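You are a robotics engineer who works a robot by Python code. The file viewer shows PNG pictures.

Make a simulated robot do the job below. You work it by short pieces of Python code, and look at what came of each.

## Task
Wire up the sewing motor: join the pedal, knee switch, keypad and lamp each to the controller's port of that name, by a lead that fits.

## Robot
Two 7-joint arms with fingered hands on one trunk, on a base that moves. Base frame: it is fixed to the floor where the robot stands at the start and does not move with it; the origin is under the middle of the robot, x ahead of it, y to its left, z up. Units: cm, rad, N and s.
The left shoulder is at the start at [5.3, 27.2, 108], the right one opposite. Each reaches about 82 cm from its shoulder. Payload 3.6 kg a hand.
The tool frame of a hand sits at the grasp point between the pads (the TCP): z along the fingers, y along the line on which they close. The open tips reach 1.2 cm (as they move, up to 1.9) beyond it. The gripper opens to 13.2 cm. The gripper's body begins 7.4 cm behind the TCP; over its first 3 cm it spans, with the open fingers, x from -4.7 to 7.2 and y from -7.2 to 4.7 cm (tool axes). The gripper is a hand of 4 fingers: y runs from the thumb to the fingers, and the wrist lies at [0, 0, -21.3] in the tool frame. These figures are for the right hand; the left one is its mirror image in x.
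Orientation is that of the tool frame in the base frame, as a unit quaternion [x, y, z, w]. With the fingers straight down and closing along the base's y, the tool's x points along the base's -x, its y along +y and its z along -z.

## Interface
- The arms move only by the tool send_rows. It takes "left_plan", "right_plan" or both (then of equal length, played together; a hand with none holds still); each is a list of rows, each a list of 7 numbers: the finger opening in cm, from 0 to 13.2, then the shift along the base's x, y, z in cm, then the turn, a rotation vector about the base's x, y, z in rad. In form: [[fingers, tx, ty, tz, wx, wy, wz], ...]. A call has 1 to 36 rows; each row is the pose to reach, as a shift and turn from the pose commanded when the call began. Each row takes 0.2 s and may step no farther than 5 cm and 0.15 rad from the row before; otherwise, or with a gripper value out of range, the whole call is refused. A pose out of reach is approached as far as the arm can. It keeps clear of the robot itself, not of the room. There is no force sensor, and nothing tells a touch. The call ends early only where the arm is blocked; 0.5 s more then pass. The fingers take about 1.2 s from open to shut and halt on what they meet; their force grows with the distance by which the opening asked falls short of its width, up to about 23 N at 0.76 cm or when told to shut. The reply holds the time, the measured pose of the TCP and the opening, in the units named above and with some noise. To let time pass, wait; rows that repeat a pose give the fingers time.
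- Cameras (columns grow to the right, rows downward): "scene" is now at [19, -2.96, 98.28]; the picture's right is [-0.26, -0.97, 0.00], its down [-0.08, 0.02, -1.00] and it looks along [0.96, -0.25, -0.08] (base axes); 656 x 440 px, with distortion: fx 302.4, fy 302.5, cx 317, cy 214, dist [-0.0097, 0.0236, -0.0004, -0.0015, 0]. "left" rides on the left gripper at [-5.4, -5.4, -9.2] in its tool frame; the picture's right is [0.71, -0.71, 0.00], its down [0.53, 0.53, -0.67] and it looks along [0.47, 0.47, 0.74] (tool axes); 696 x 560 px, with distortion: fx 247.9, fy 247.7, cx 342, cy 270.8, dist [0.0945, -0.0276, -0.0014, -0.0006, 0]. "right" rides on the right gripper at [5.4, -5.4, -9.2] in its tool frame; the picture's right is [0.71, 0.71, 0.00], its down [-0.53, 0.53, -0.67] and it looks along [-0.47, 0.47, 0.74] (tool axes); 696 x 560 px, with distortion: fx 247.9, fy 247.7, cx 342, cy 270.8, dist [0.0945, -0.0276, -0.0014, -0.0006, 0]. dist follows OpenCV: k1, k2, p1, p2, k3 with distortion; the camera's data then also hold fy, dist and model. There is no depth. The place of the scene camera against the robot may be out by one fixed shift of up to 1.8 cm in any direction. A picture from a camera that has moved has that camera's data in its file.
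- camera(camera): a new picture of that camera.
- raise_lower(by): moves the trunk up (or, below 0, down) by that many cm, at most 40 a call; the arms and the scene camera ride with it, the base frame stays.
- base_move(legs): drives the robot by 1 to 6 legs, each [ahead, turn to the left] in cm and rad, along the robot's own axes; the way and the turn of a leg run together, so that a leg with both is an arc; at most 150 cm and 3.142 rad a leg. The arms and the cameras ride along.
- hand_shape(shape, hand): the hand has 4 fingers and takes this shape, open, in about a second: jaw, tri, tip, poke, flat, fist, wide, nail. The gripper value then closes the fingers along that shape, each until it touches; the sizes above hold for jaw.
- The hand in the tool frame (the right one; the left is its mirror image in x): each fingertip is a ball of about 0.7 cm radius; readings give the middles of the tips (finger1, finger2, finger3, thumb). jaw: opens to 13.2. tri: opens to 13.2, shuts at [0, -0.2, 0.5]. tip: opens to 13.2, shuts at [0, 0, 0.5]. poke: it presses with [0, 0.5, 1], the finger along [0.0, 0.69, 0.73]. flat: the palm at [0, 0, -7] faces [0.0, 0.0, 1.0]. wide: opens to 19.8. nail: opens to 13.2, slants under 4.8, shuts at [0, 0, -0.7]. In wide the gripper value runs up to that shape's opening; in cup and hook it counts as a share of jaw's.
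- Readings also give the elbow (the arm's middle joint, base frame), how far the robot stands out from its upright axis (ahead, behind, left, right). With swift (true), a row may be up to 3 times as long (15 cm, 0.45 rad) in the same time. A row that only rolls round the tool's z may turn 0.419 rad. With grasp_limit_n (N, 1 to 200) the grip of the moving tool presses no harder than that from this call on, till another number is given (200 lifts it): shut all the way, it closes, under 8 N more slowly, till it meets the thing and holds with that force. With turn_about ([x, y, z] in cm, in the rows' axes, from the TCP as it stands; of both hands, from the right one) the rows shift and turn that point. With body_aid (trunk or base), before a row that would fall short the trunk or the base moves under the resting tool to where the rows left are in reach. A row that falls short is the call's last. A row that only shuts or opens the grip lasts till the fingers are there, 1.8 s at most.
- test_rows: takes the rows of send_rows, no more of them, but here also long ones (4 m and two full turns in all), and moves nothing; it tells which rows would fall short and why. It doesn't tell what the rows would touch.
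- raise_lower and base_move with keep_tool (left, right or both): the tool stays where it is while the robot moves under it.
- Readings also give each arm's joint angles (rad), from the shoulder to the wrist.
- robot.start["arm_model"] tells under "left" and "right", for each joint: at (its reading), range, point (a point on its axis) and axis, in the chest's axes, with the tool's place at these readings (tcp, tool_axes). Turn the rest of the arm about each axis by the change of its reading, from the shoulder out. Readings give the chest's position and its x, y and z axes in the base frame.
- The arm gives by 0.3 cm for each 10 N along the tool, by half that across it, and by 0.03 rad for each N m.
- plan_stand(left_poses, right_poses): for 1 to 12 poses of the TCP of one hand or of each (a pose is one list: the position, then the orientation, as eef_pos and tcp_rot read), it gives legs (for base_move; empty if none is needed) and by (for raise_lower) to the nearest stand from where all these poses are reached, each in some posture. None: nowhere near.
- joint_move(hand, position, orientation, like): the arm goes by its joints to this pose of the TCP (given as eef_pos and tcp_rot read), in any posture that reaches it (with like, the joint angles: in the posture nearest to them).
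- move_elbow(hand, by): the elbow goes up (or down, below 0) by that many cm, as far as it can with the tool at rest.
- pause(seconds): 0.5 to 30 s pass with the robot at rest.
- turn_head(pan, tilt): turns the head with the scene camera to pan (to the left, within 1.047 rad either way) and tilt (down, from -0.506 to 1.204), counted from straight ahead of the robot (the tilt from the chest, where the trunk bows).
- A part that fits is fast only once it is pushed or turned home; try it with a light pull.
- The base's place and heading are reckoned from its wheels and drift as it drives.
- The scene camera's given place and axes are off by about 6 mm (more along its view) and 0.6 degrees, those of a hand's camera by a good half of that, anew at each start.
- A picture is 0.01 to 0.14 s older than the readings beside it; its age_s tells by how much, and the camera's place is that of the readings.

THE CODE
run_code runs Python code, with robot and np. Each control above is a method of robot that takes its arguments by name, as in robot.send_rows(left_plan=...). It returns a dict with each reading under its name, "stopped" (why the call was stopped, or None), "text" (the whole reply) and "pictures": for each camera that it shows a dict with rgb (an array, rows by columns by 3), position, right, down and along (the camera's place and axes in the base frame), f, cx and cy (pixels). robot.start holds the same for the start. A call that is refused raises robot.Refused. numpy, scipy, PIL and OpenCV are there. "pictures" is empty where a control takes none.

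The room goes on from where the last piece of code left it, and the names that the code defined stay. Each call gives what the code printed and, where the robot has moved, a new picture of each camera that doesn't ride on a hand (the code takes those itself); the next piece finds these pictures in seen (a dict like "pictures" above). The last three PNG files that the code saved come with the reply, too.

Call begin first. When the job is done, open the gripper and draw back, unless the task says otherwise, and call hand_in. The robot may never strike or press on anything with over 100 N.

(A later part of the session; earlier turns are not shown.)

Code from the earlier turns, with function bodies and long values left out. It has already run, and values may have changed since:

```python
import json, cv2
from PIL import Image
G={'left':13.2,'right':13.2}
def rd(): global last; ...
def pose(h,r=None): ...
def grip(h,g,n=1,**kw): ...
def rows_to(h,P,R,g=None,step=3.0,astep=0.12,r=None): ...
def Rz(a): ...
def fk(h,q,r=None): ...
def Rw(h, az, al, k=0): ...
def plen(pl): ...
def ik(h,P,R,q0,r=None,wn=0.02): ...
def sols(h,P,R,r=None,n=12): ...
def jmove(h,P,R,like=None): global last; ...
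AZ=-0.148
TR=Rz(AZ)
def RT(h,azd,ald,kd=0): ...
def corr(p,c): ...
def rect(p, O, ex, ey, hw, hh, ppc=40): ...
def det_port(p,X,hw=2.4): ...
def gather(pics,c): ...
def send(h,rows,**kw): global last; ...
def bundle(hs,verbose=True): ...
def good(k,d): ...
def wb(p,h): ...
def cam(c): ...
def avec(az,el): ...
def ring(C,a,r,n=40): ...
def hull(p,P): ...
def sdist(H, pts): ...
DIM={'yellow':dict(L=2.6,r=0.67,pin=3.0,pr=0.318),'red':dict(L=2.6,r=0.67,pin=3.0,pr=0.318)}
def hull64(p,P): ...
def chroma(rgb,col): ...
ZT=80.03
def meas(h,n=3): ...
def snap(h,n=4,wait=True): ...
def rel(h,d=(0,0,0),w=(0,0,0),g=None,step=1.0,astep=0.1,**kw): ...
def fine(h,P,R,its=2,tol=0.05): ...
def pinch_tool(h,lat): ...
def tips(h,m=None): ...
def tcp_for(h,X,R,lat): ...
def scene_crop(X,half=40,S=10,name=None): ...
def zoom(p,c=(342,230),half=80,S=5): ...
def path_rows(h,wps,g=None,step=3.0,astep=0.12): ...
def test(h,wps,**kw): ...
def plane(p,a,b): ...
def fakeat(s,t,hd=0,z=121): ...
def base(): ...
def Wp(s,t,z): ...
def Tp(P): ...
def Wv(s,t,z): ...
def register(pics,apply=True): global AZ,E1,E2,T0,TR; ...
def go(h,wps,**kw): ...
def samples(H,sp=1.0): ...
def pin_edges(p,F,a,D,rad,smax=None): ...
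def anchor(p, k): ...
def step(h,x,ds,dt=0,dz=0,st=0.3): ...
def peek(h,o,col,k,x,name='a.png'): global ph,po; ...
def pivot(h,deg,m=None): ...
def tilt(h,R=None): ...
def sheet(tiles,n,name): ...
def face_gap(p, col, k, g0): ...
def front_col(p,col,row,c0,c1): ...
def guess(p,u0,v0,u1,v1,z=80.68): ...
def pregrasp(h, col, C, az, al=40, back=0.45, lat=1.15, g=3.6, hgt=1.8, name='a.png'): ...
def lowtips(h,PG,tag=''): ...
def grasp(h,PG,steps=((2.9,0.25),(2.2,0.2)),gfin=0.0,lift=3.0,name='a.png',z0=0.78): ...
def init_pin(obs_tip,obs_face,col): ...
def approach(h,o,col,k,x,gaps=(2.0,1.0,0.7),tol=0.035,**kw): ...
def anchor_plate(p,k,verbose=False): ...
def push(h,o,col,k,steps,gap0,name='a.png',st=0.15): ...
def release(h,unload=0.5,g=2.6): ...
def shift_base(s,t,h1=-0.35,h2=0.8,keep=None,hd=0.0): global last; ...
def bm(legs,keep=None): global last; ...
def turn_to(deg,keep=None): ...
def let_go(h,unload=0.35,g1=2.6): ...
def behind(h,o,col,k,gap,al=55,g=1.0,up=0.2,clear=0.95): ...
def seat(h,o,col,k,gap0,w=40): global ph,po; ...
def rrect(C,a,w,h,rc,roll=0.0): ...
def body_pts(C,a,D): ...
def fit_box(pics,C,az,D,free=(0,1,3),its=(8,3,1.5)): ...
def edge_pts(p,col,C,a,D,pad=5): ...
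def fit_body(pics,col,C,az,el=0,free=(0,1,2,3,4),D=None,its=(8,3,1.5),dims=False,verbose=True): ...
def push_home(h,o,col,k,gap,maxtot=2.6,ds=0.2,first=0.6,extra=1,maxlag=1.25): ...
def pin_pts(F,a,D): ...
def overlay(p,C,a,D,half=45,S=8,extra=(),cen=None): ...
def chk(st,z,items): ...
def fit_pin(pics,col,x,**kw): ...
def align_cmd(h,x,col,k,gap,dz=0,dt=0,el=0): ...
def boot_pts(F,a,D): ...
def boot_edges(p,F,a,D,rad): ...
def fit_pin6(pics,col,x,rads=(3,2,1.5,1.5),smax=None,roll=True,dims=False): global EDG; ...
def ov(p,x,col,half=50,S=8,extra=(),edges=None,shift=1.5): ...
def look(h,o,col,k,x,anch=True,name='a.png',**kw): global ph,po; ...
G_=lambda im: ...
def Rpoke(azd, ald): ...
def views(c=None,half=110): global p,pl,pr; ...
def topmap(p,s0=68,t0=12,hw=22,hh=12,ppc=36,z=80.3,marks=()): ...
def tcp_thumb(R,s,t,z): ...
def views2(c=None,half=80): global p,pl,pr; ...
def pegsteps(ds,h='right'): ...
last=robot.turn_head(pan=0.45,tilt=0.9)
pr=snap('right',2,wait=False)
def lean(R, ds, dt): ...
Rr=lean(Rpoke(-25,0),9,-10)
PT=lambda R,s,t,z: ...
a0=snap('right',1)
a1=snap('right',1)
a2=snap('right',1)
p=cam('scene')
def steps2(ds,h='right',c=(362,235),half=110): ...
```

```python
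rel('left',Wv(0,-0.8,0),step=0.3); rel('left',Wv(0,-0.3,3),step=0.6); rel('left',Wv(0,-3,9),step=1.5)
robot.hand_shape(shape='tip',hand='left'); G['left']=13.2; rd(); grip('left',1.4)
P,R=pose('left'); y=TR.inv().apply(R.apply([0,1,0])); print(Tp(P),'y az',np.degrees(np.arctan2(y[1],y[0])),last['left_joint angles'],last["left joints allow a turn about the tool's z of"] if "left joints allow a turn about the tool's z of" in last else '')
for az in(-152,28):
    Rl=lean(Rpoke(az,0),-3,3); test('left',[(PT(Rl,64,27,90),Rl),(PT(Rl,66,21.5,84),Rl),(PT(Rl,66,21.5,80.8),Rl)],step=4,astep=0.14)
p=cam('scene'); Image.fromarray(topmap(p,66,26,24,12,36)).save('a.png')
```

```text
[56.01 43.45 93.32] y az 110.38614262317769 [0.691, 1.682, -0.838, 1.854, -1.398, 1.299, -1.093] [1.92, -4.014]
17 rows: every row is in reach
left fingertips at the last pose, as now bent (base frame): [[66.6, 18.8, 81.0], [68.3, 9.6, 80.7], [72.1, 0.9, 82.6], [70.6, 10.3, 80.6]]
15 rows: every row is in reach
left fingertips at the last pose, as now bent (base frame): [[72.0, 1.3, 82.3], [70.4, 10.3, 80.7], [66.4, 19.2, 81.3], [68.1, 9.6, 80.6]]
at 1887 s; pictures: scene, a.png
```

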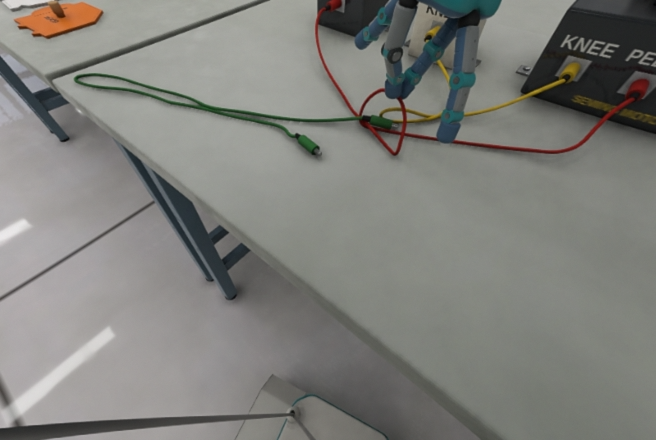

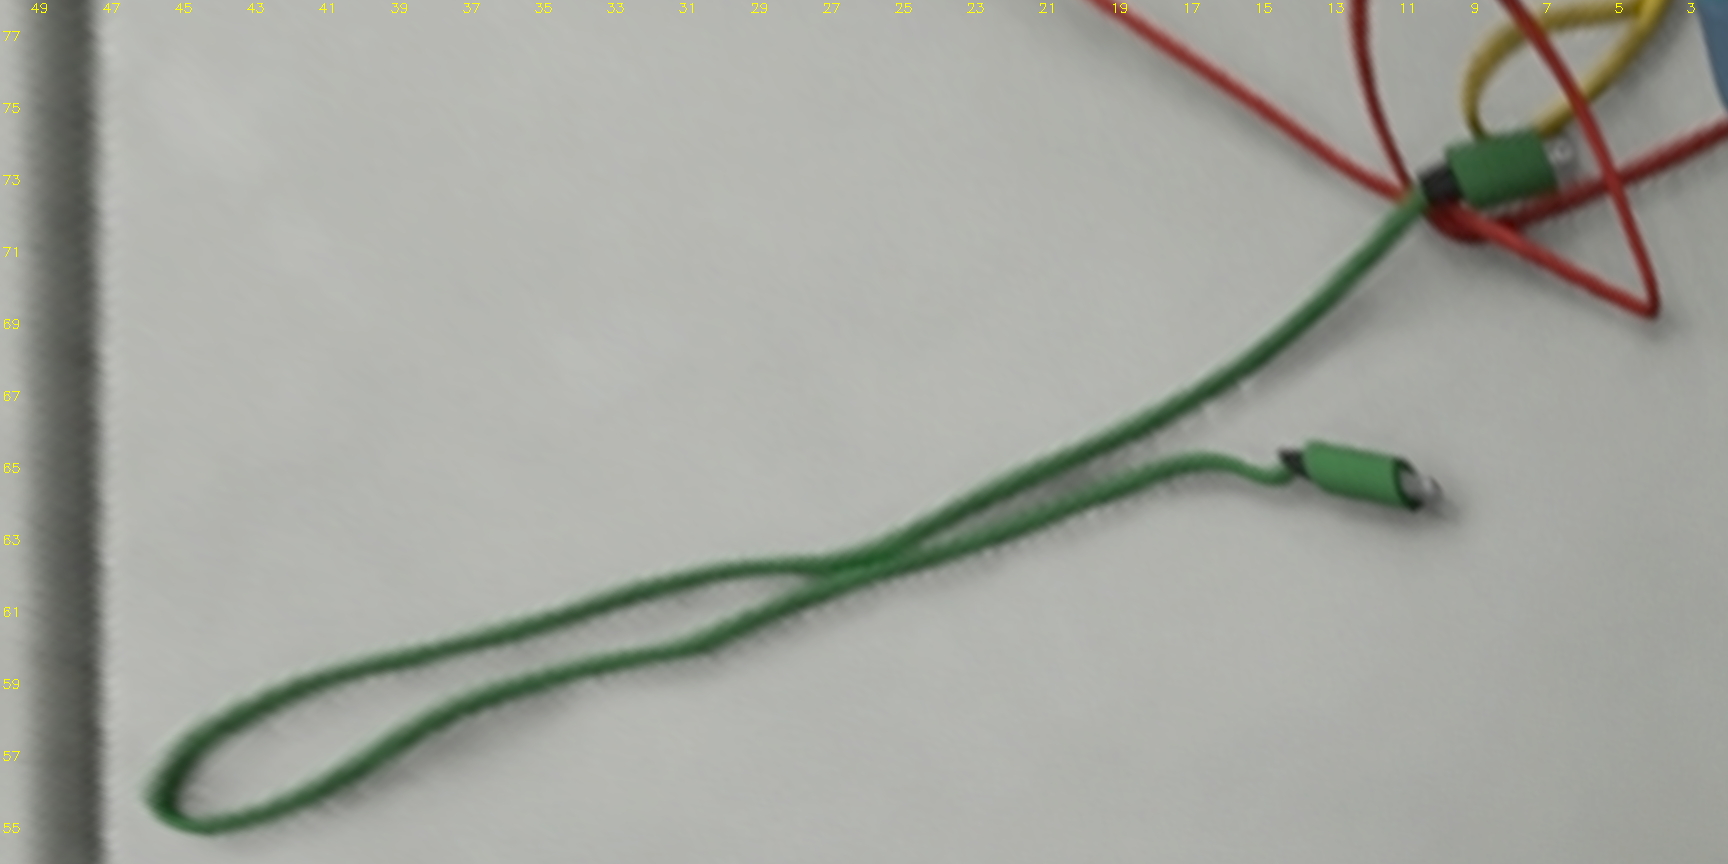

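```python
Rl=lean(Rpoke(-150,0),-3,3)
go('left',[(PT(Rl,63,29,90),Rl),(PT(Rl,66.4,20,85),Rl)],step=2.5,astep=0.13)
go('left',[(PT(Rl,66.6,19.3,83.2),Rl)],step=1)
print(tips('left'))
pl=snap('left',2); p=cam('scene')
sheet([topmap(pl,67,17,9,7,50,z=80.26,marks=[(66.6,19.3)]),cv2.resize(zoom(p,(320,100),110,4),(900,900))[:700]],2,'a.png')
```

```text
left at [66.43 20.16 85.34] err 0.22 0.006 q [0.948, 0.984, -1.04, 1.939, -1.869, 1.477, 1.37]
left at [66.56 19.17 83.74] err 0.16 0.006 q [0.927, 0.951, -1.059, 1.92, -1.909, 1.452, 1.381]
[[62.05 26.96 83.54]
 [65.46 18.48 83.17]
 [71.27 10.84 85.37]
 [67.88 19.79 83.28]]
at 1894 s; pictures: scene, a.png
```

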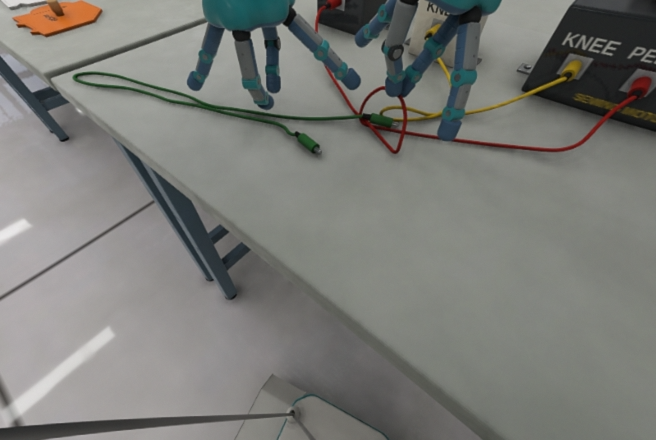

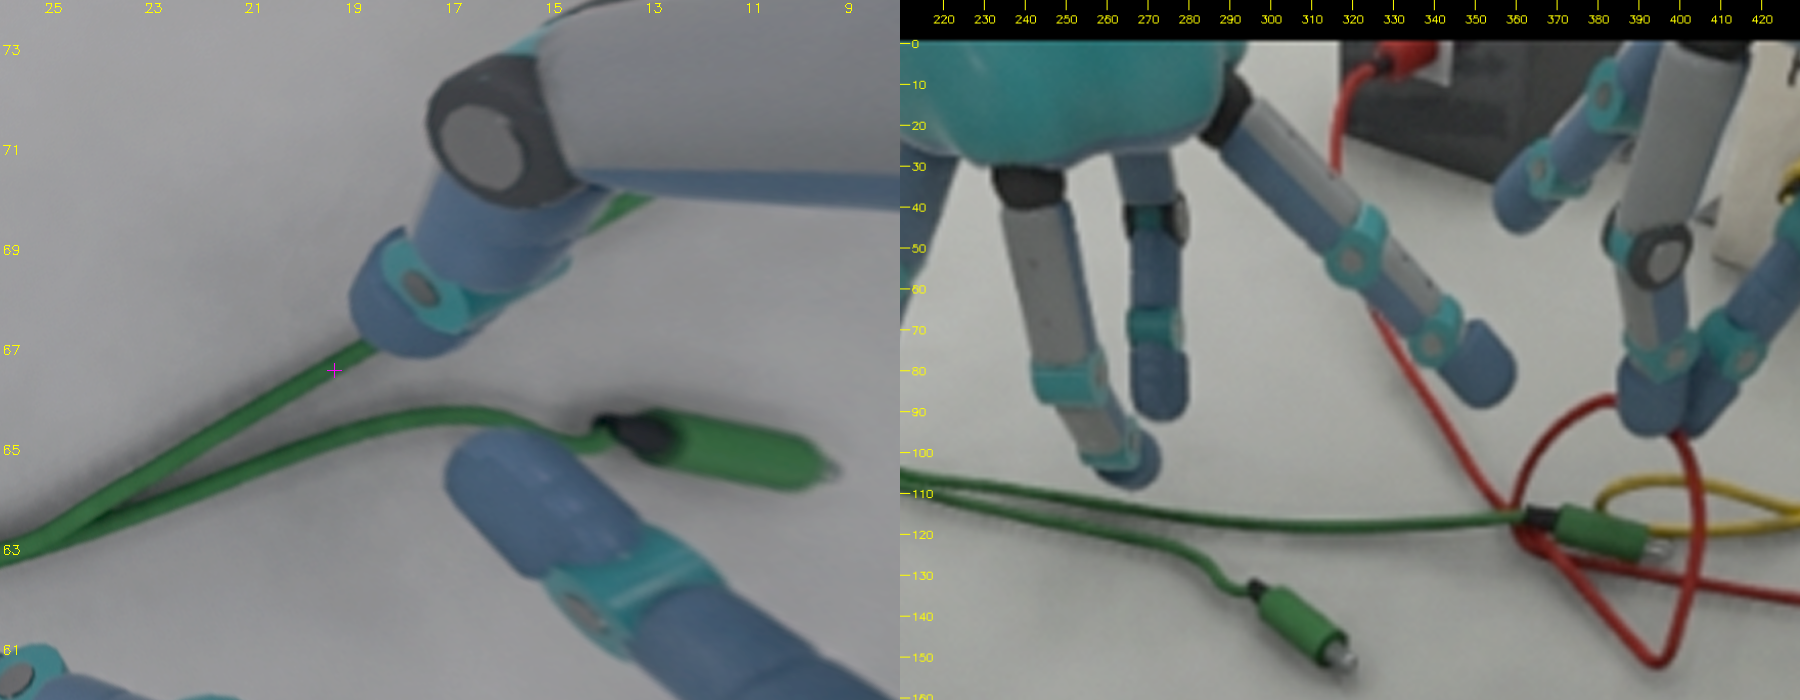

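```python
Rl=lean(Rpoke(-150,0),-1,1)
go('left',[(PT(Rl,67.35,18.8,82.2),Rl)],g=0.8,step=1)
fine('left',PT(Rl,67.35,18.8,81.8),Rl,its=1)
T=tips('left'); print(T)
dz=ZT+0.72-T[[1,3],2].mean(); rel('left',[0,0,dz],step=0.4); print(tips('left'))
a0=snap('left',1)
grip('left',0.0,n=2); print(last['left_finger_gap'])
a1=snap('left',1)
rel('left',Wv(0,0,2.0),step=0.5); print(last['left_finger_gap'])
a2=snap('left',1); p=cam('scene')
sheet([zoom(q,(342,235),90,3) for q in(a0,a1,a2)],3,'a.png'); sheet([zoom(p,(320,110),100,4)],1,'b.png')
```

```text
left at [67.23 18.71 82.68] err 0.15 0.007 q [0.955, 0.888, -1.094, 1.847, -1.922, 1.491, 1.384]
fine left residual [-0.13 -0.03  0.02] [-0.001, -0.003, -0.003]
[[62.66 27.19 83.01]
 [66.57 18.21 81.72]
 [72.03 10.9  83.1 ]
 [68.46 19.38 81.82]]
[[62.47 27.25 82.02]
 [66.36 18.26 80.7 ]
 [71.81 10.95 82.07]
 [68.26 19.44 80.82]]
0.01
0.01
at 1907 s; pictures: scene, a.png, b.png
```

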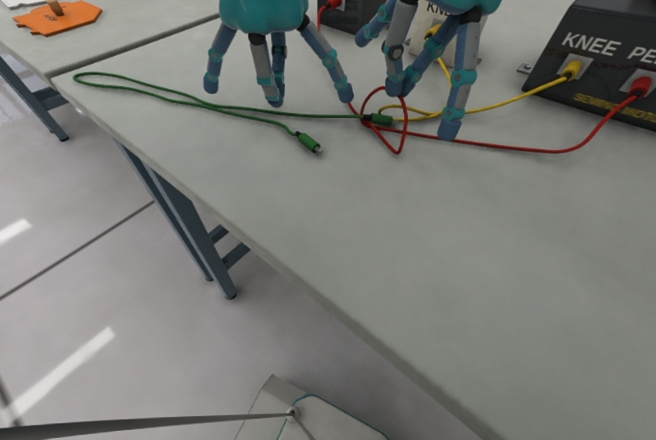

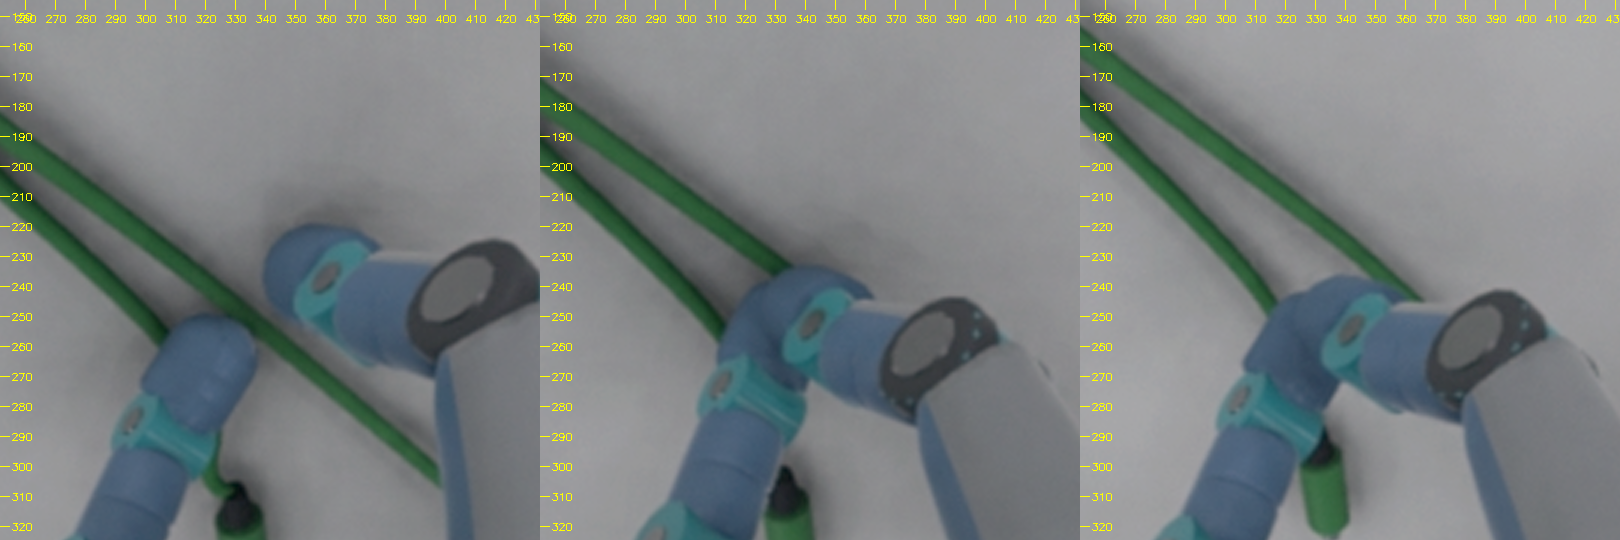

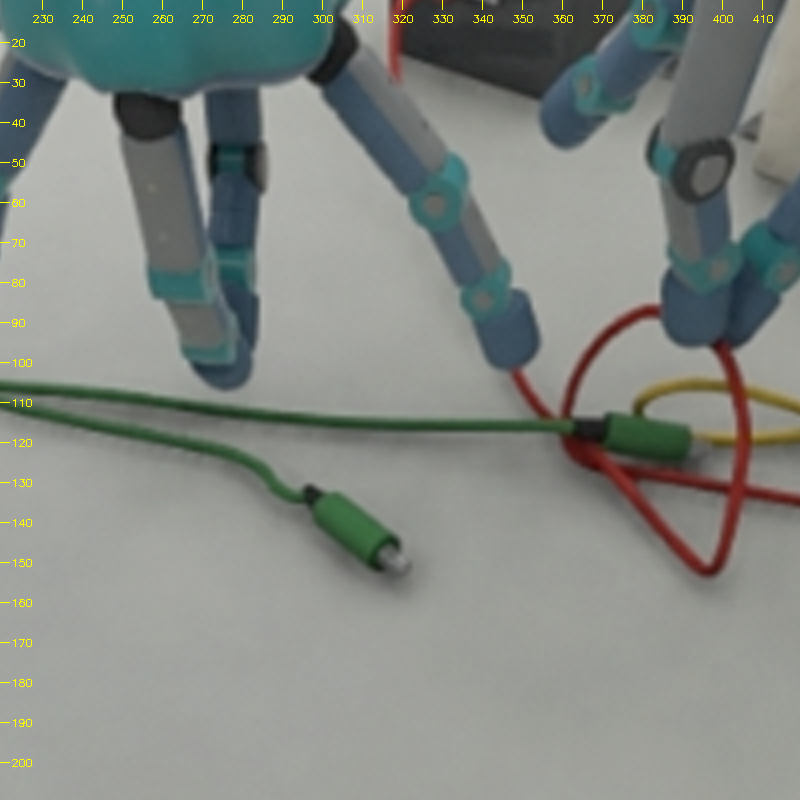

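```python
grip('left',0.9); pl=snap('left',2)
im=topmap(pl,67,18,6,5,70,z=80.24,marks=[(67.3,18.8)])
fine('left',PT(Rl,67.35,18.85,81.6),Rl,its=1)
T=tips('left'); dz=ZT+0.72-T[[1,3],2].mean(); rel('left',[0,0,dz],step=0.4); print(tips('left')[[1,3]])
for i in range(2):
    rel('left',[0,0,-0.15]); print(tips('left')[[1,3]])
a0=snap('left',1); s0=cam('scene')
grip('left',0.0,n=2); print(last['left_finger_gap'],tips('left'))
a1=snap('left',1)
rel('left',Wv(0,0,1.5),step=0.3); print(last['left_finger_gap'])
a2=snap('left',1); p=cam('scene')
sheet([zoom(q,(342,235),90,3) for q in(a0,a1,a2)],3,'a.png'); sheet([zoom(s0,(290,110),50,7),zoom(p,(290,110),50,7)],2,'b.png'); Image.fromarray(im).save('c.png')
```

```text
fine left residual [-0.05 -0.03  0.1 ] [-0.003, 0.001, -0.001]
[[66.47 18.21 80.9 ]
 [68.32 19.38 80.82]]
[[66.38 18.06 80.78]
 [68.23 19.19 80.81]]
[[66.49 18.13 80.69]
 [68.3  19.25 80.76]]
0.01 [[63.1  25.82 81.45]
 [67.2  18.45 80.7 ]
 [71.41 11.45 81.64]
 [67.22 18.54 81.12]]
0.01
at 1930 s; pictures: scene, a.png, b.png, c.png
```

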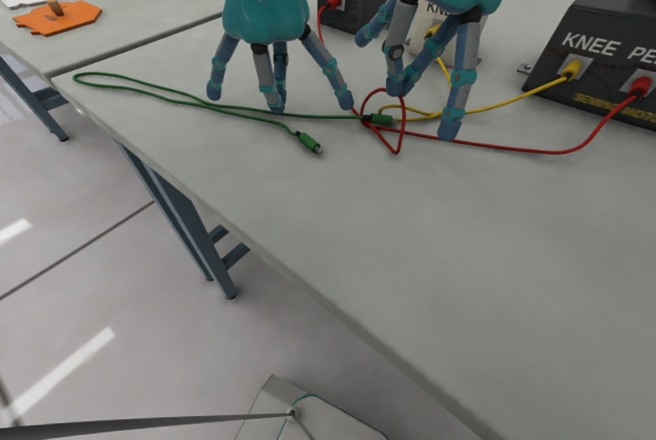

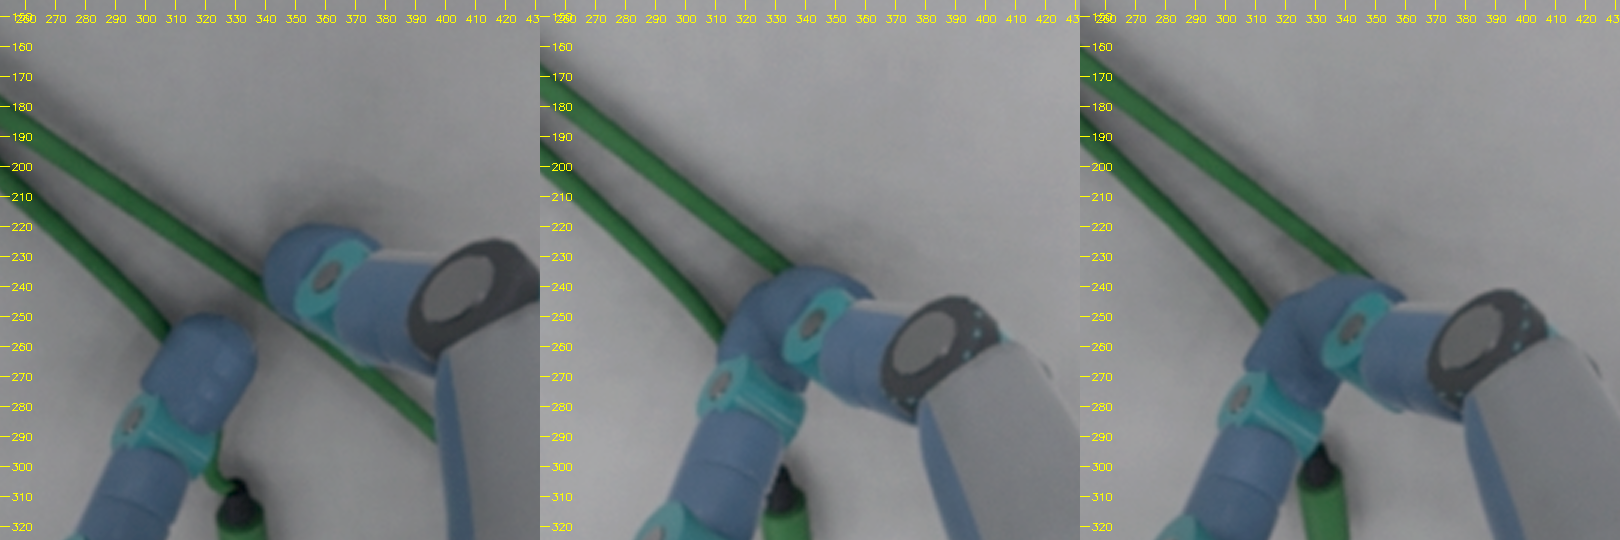

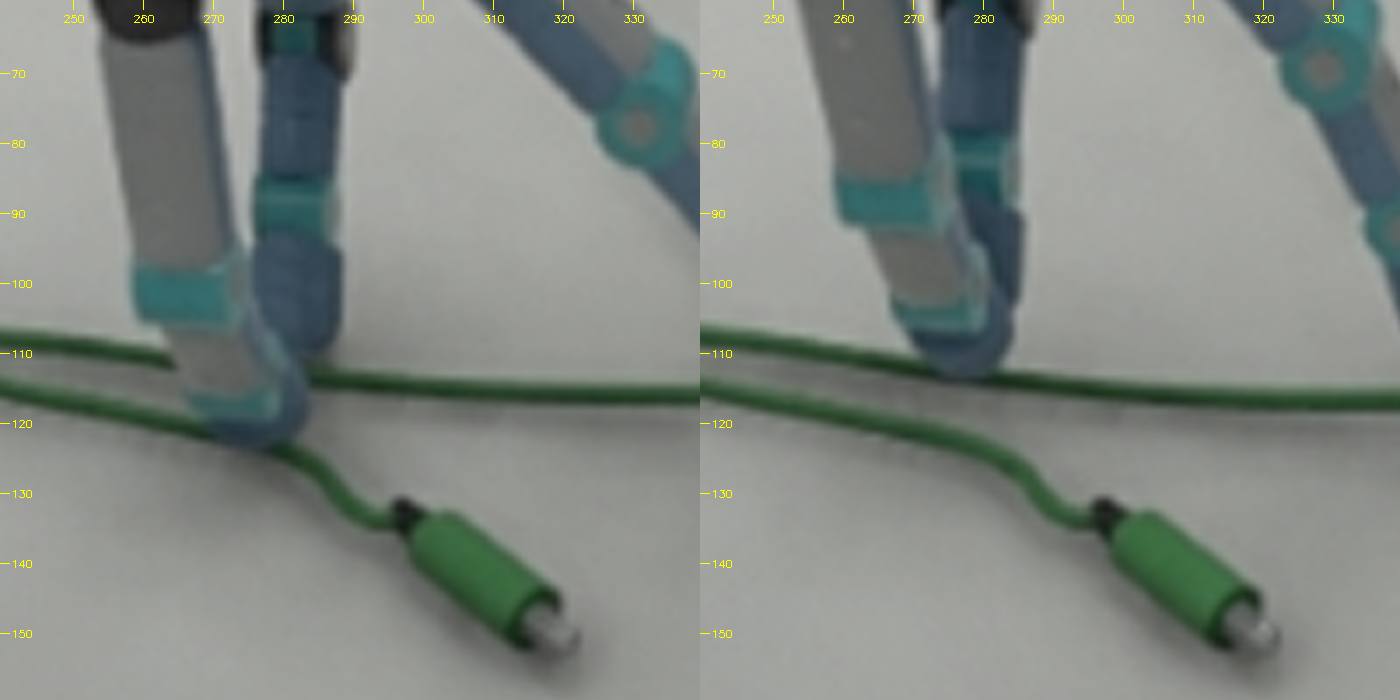

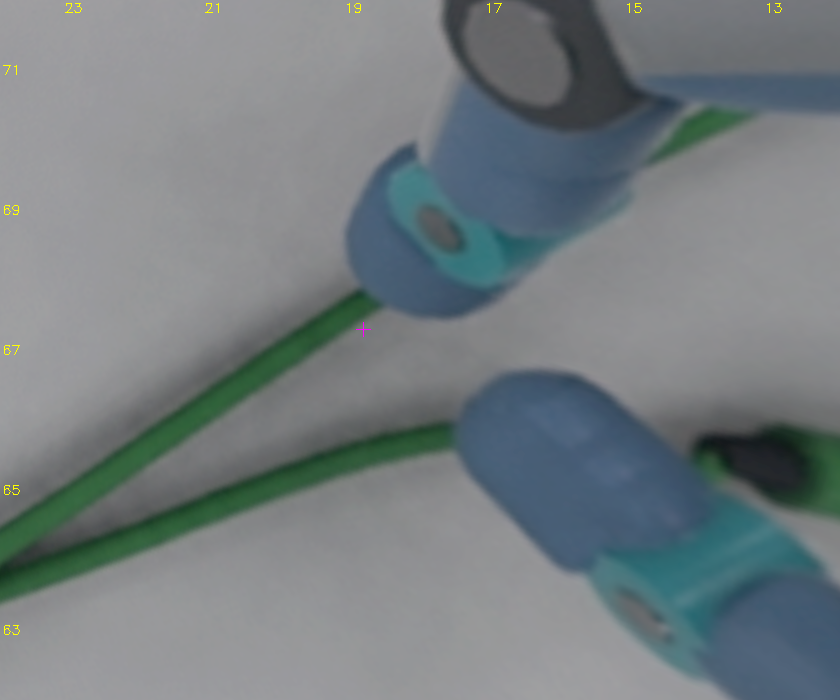

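```python
grip('left',1.2)
fine('left',PT(Rl,67.6,19.0,81.6),Rl,its=1)
T=tips('left'); dz=ZT+0.72-T[3,2]; rel('left',[0,0,dz],step=0.4); print(tips('left')[[1,3]])
def steps3(ds,h='left',c=(360,185),half=100,cs=(320,115),hs=106):
    ims=[]
    for d in ds:
        rel(h,Wv(*d),step=0.4)
        pr=snap('right',1); p=cam('scene')
        ims.append((cv2.resize(zoom(pr,c,half,3),(640,640)),cv2.resize(zoom(p,cs,hs,3),(640,640))))
    print(tips('right')[3],tips('left')[3])
    sheet([a for a,b in ims]+[b for a,b in ims],len(ims),'a.png')
steps3([(-1.5,0,0),(-1.5,0.6,0),(-1.3,1.3,0)])
```

```text
fine left residual [0.06 0.05 0.04] [0.006, -0.001, 0.008]
[[66.66 18.52 80.93]
 [68.67 19.7  80.97]]
[72.7   6.49 85.8 ] [64.5  21.53 80.95]
at 1950 s; pictures: scene, a.png
```

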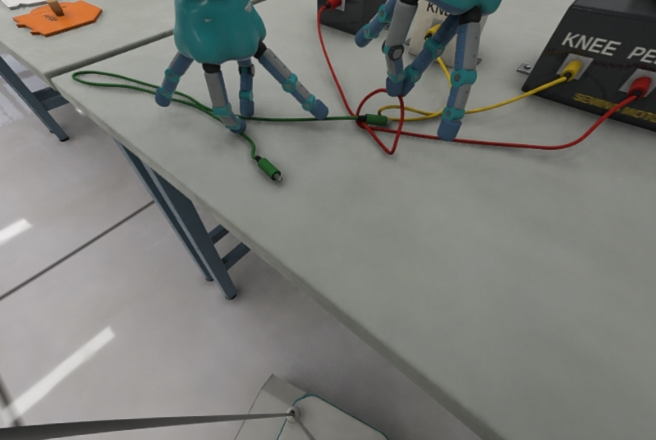

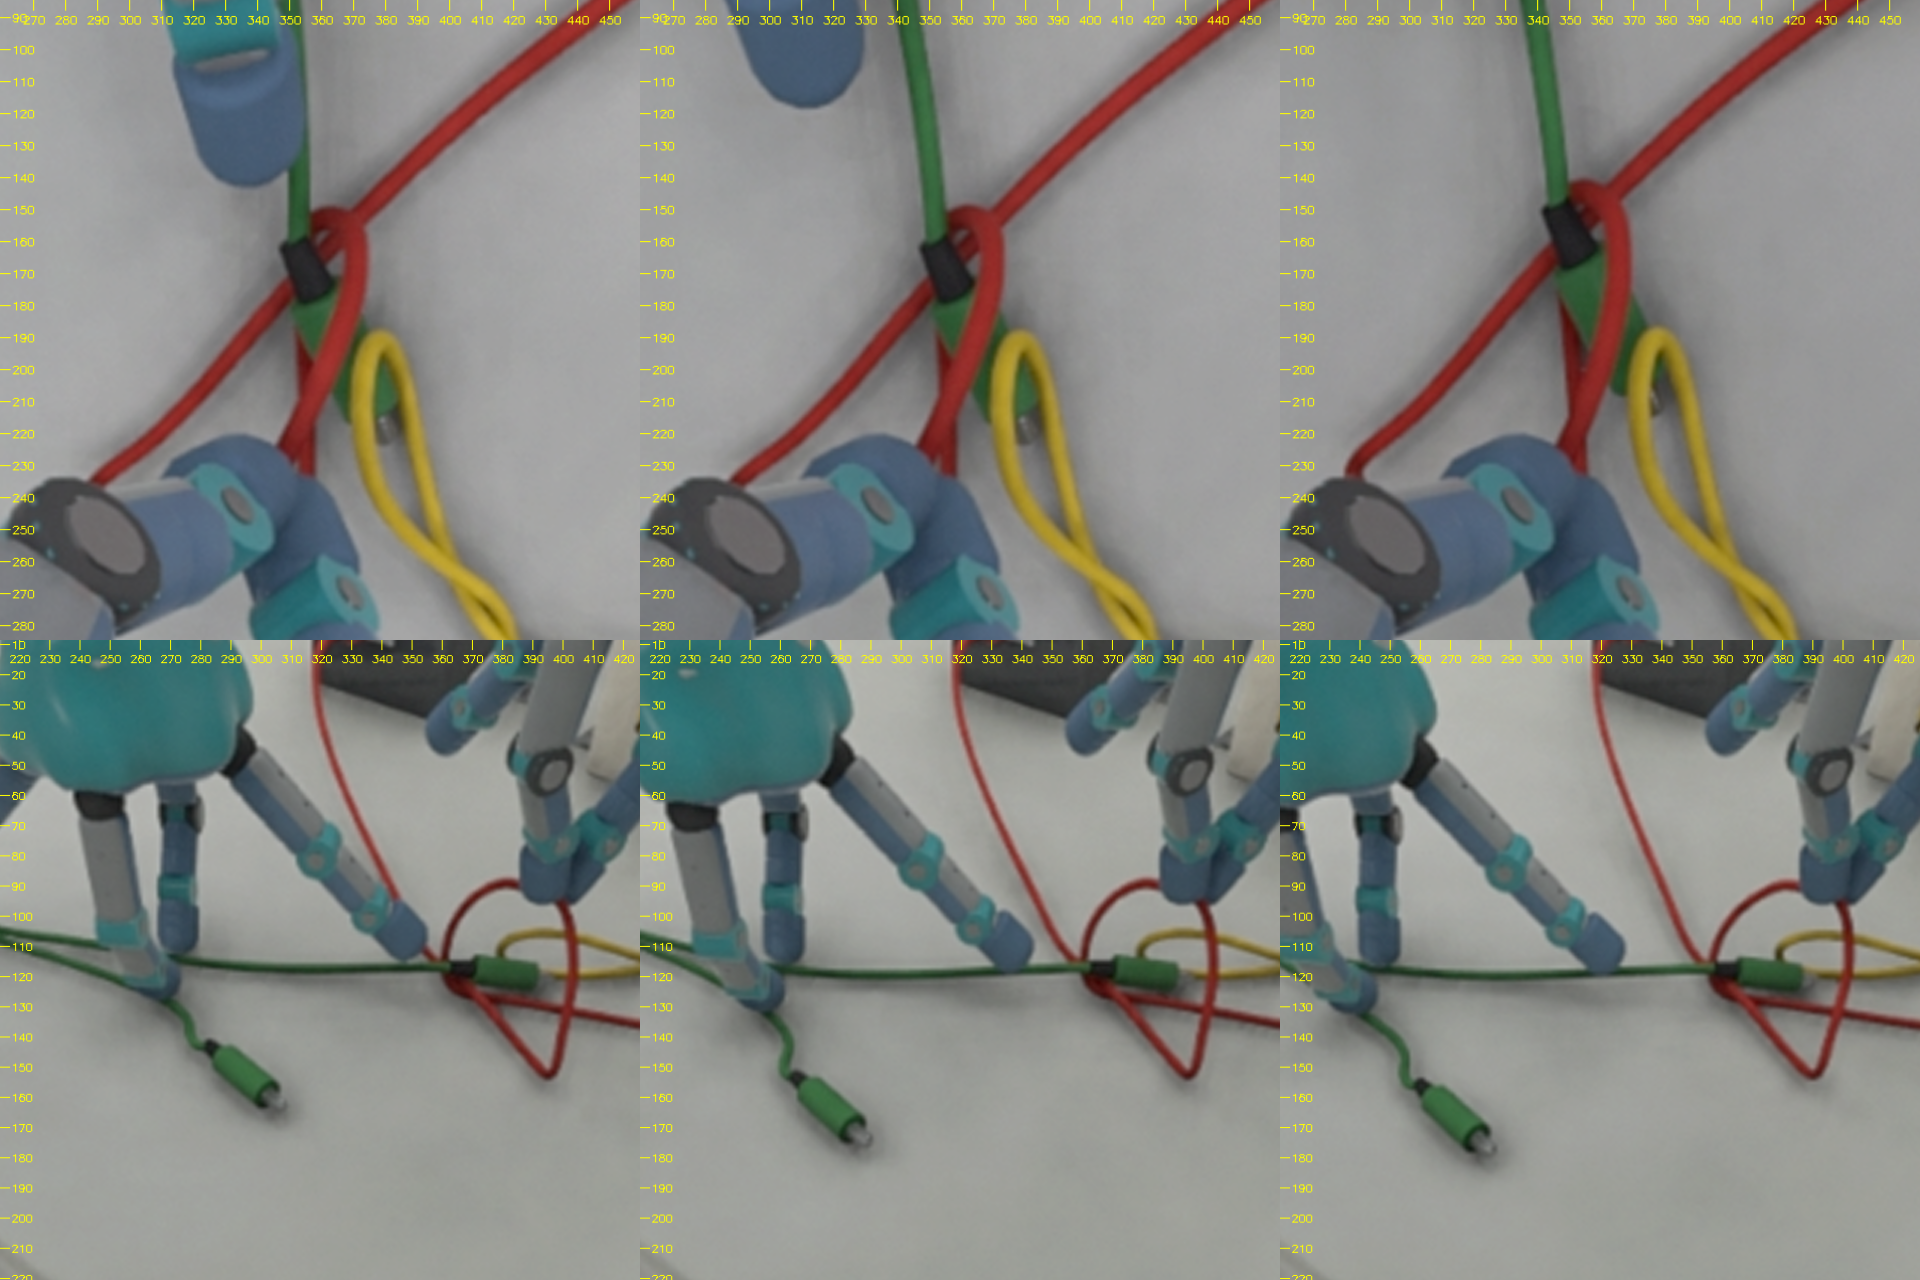

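```python
rel('left',[0,0,-0.2])
steps3([(-0.8,1.2,0),(-0.6,1.3,0),(-0.5,1.3,0)])
```

```text
[72.67  6.45 85.83] [62.46 25.24 81.02]
at 1960 s; pictures: scene, a.png
```

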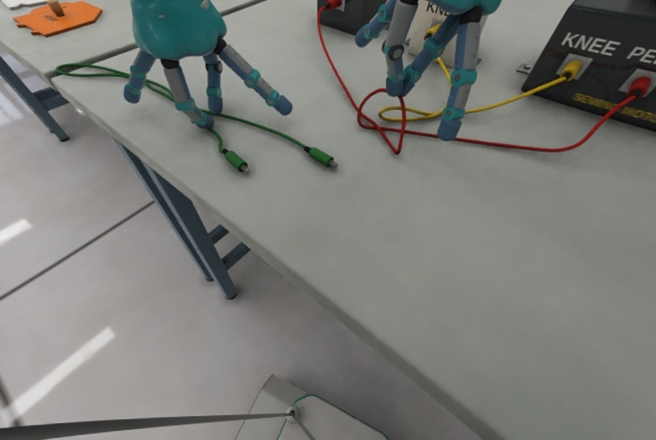

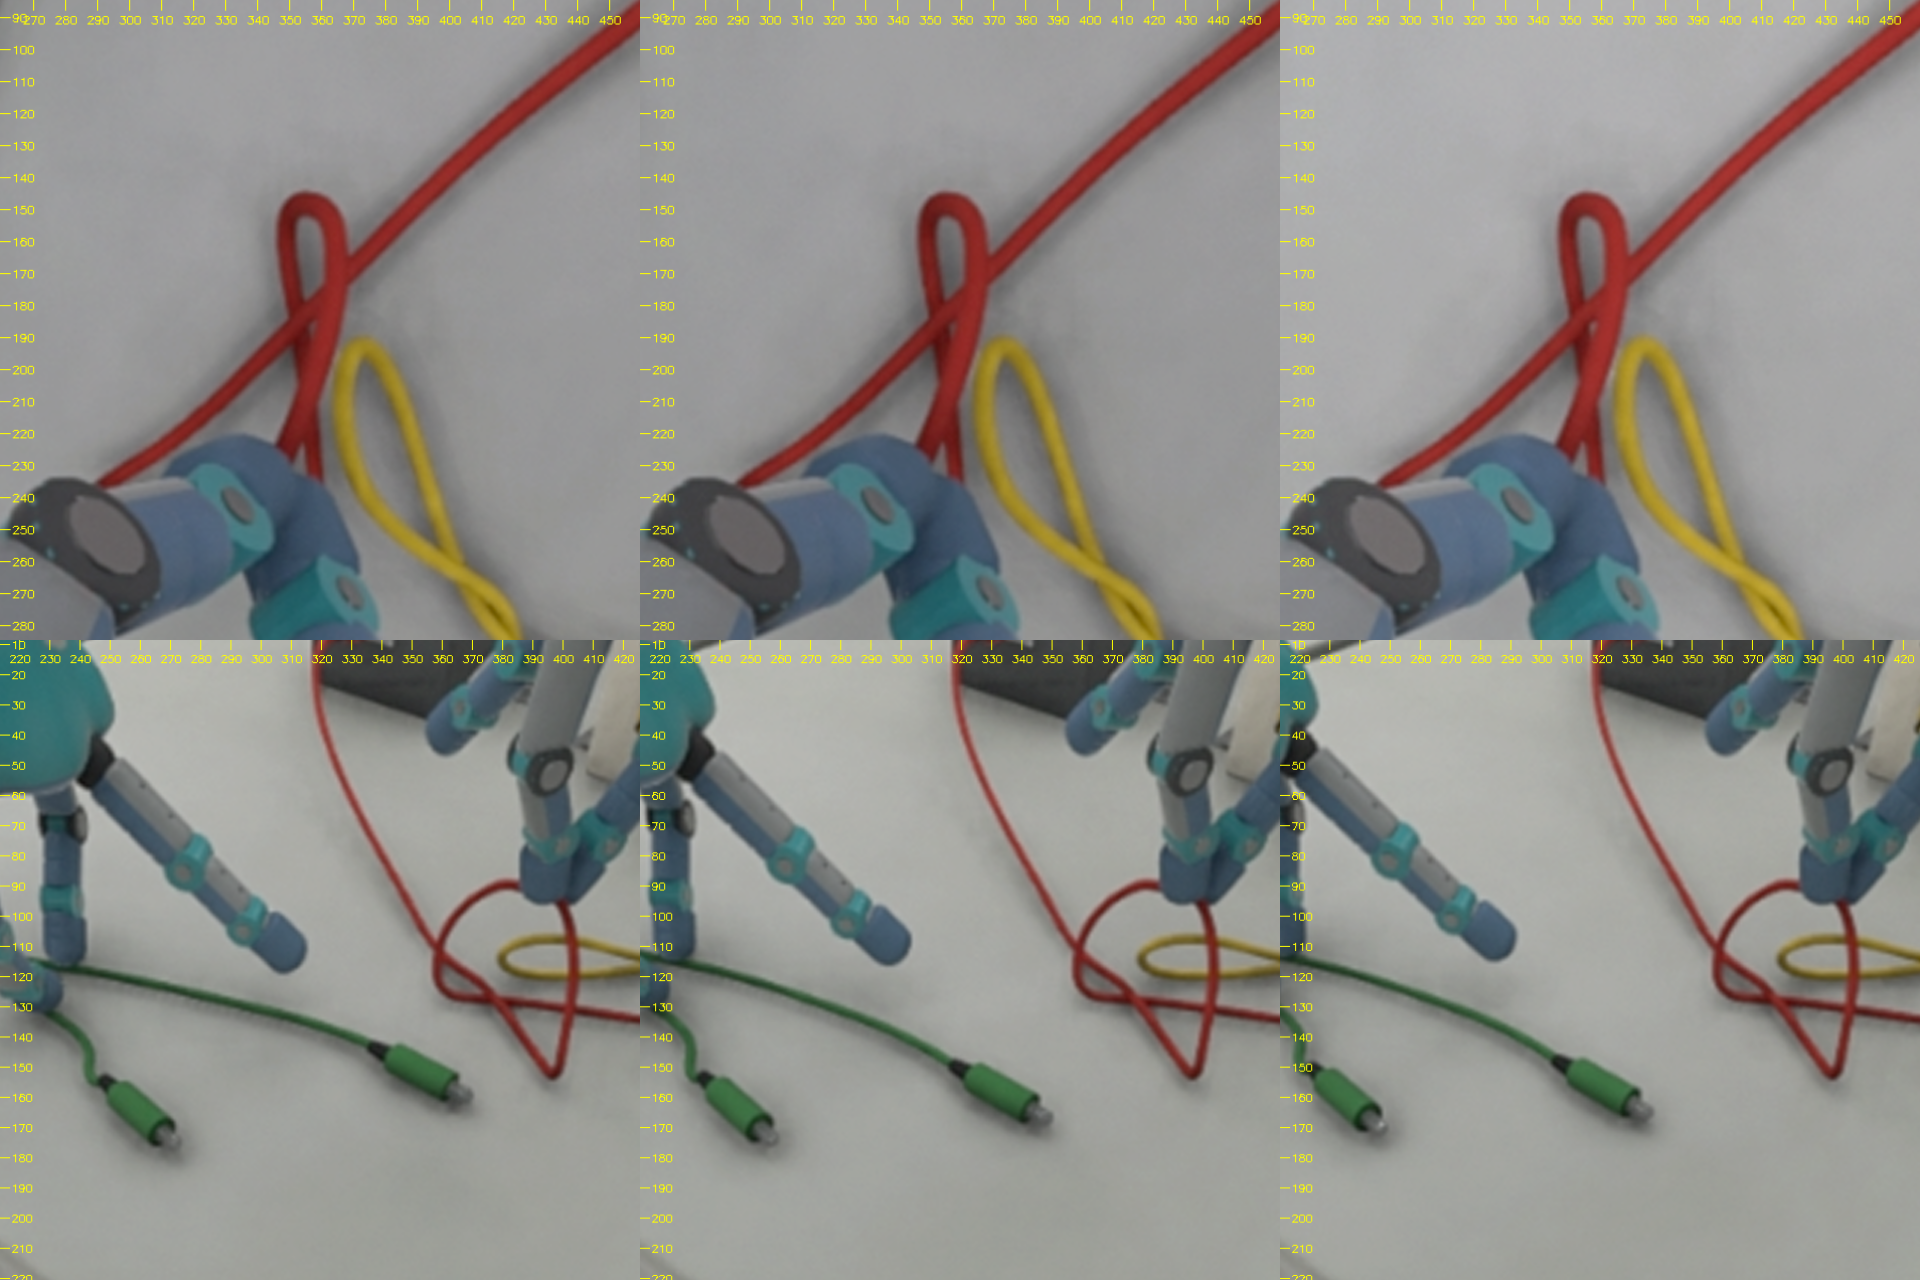

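```python
rel('left',Wv(0.4,0,0),step=0.3); rel('left',Wv(0,0,3),step=0.6); rel('left',Wv(0,2,9),step=1.5)
rel('right',Wv(-2.8,-1.0,-3.8),step=0.6); grip('right',1.8); rel('right',Wv(0,0,3),step=0.6); rel('right',Wv(-3,-8,9),step=1.5)
for h in('left','right'):
    robot.hand_shape(shape='jaw',hand=h); G[h]=13.2; rd()
grip('left',3.4); grip('right',2.6)
p=cam('scene'); Image.fromarray(topmap(p,68,20,34,18,26)).save('a.png'); print(tips('left'))
```

```text
[[60.62 28.81 92.51]
 [59.67 25.47 92.6 ]
 [62.93 24.63 92.68]
 [63.7  27.93 92.56]]
at 1981 s; pictures: scene, a.png
```

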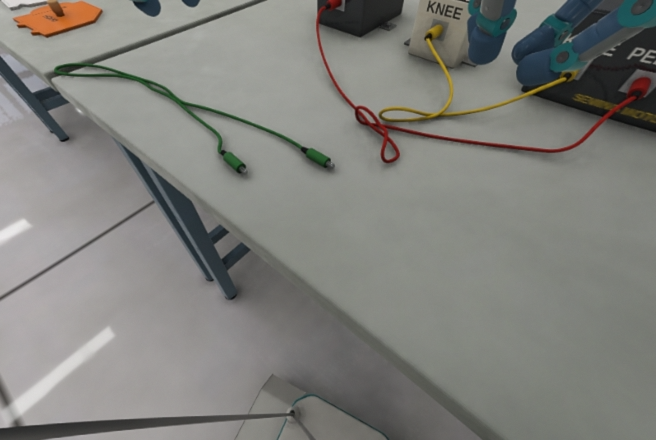

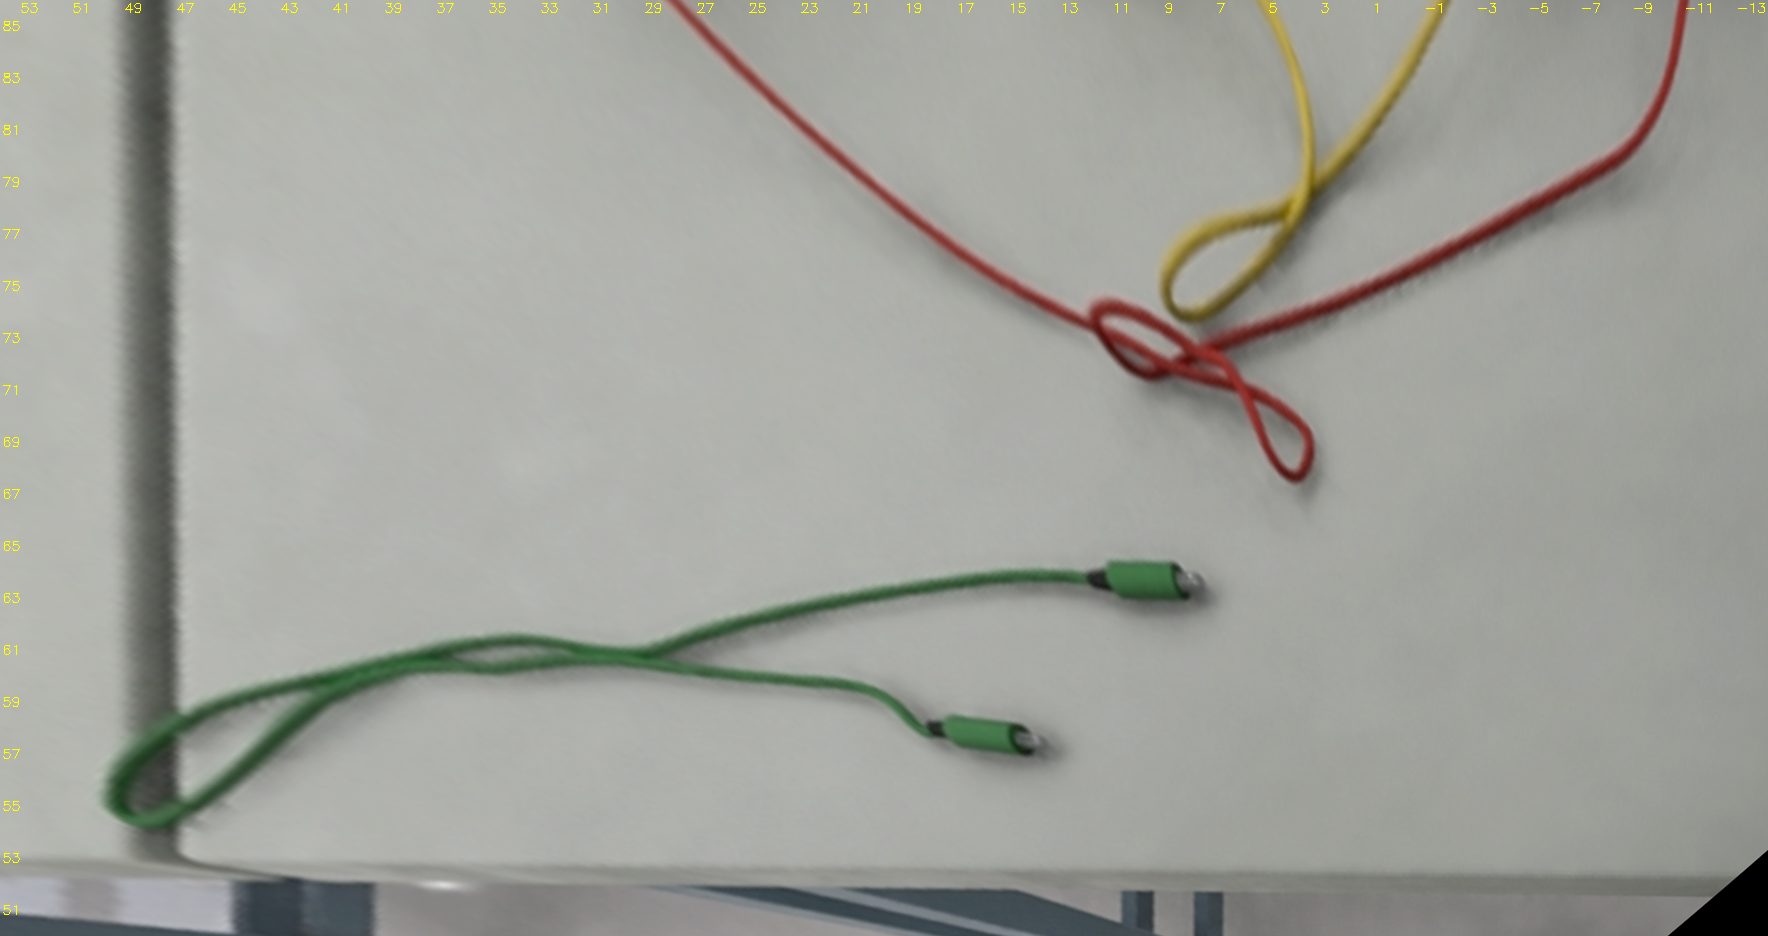

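```python
R=RT('left',-98,42)
test('left',[(Wp(58,19,91),R),(Wp(57.8,17.5,82),R)],step=4,astep=0.14)
for q,m,el in sols('left',Wp(57.8,17.5,82),R)[:4]: print(q.round(2),round(m,2),Tp(el))
print(last['left_joint angles'])
```

```text
25 rows: every row is in reach
left fingertips at the last pose, as now bent (base frame): [[61.7, 5.5, 82.8], [62.5, 7.9, 80.5], [59.3, 9.0, 80.5], [58.6, 6.6, 82.7]]
[ 0.61  1.16 -0.96  1.86 -1.23  1.1  -2.21] 0.65 [ 34.98  43.99 106.13]
[ 1.72 -0.2   2.57  1.85  1.67  1.66  2.16] 0.0 [ 59.22   8.6  115.37]
[ 1.72 -0.2   2.57  1.85 -1.47 -1.66 -0.98] 0.0 [ 59.22   8.6  115.37]
[0.969, 1.285, -0.923, 2.093, -1.646, 1.541, 1.272]
at 1981 s; pictures: scene
```

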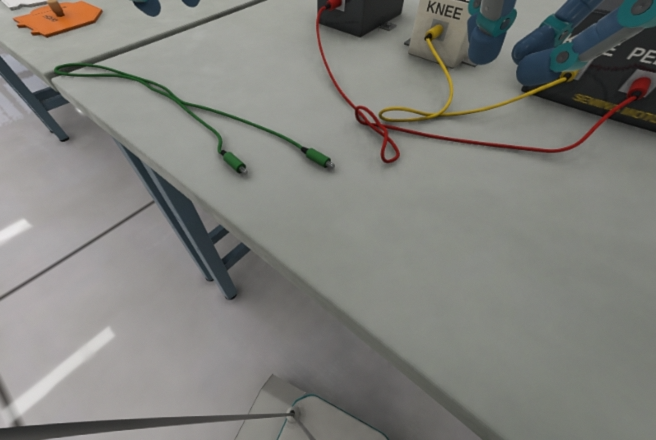

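```python
go('left',[(Wp(60,24,93),Rpoke(110,0)),(Wp(58,19,89),R)],step=4,astep=0.14)
go('left',[(Wp(57.8,18,85.5),R)],step=2)
pl=snap('left',3)
C=Wp(58.0,15.9,ZT+0.55)
x=fit_body([pl],'green',C,AZ+np.radians(-98),free=(0,1,3),its=(25,10,3,1.5))
sheet([overlay(pl,x[:3],avec(x[3],0),DIM['green'],half=80,S=5)],1,'a.png')
```

```text
left at [58.08 19.01 89.  ] err 0.08 0.004 q [0.621, 1.246, -0.794, 1.948, -1.141, 1.232, -2.135]
left at [57.72 18.06 85.47] err 0.11 0.005 q [0.597, 1.192, -0.86, 1.915, -1.206, 1.178, -2.162]
fit [57.734, 16.238, 80.58] az -97.42 el 0.0 L,r [2.6, 0.55] rms 0.25 [201]
at 1987 s; pictures: scene, a.png
```

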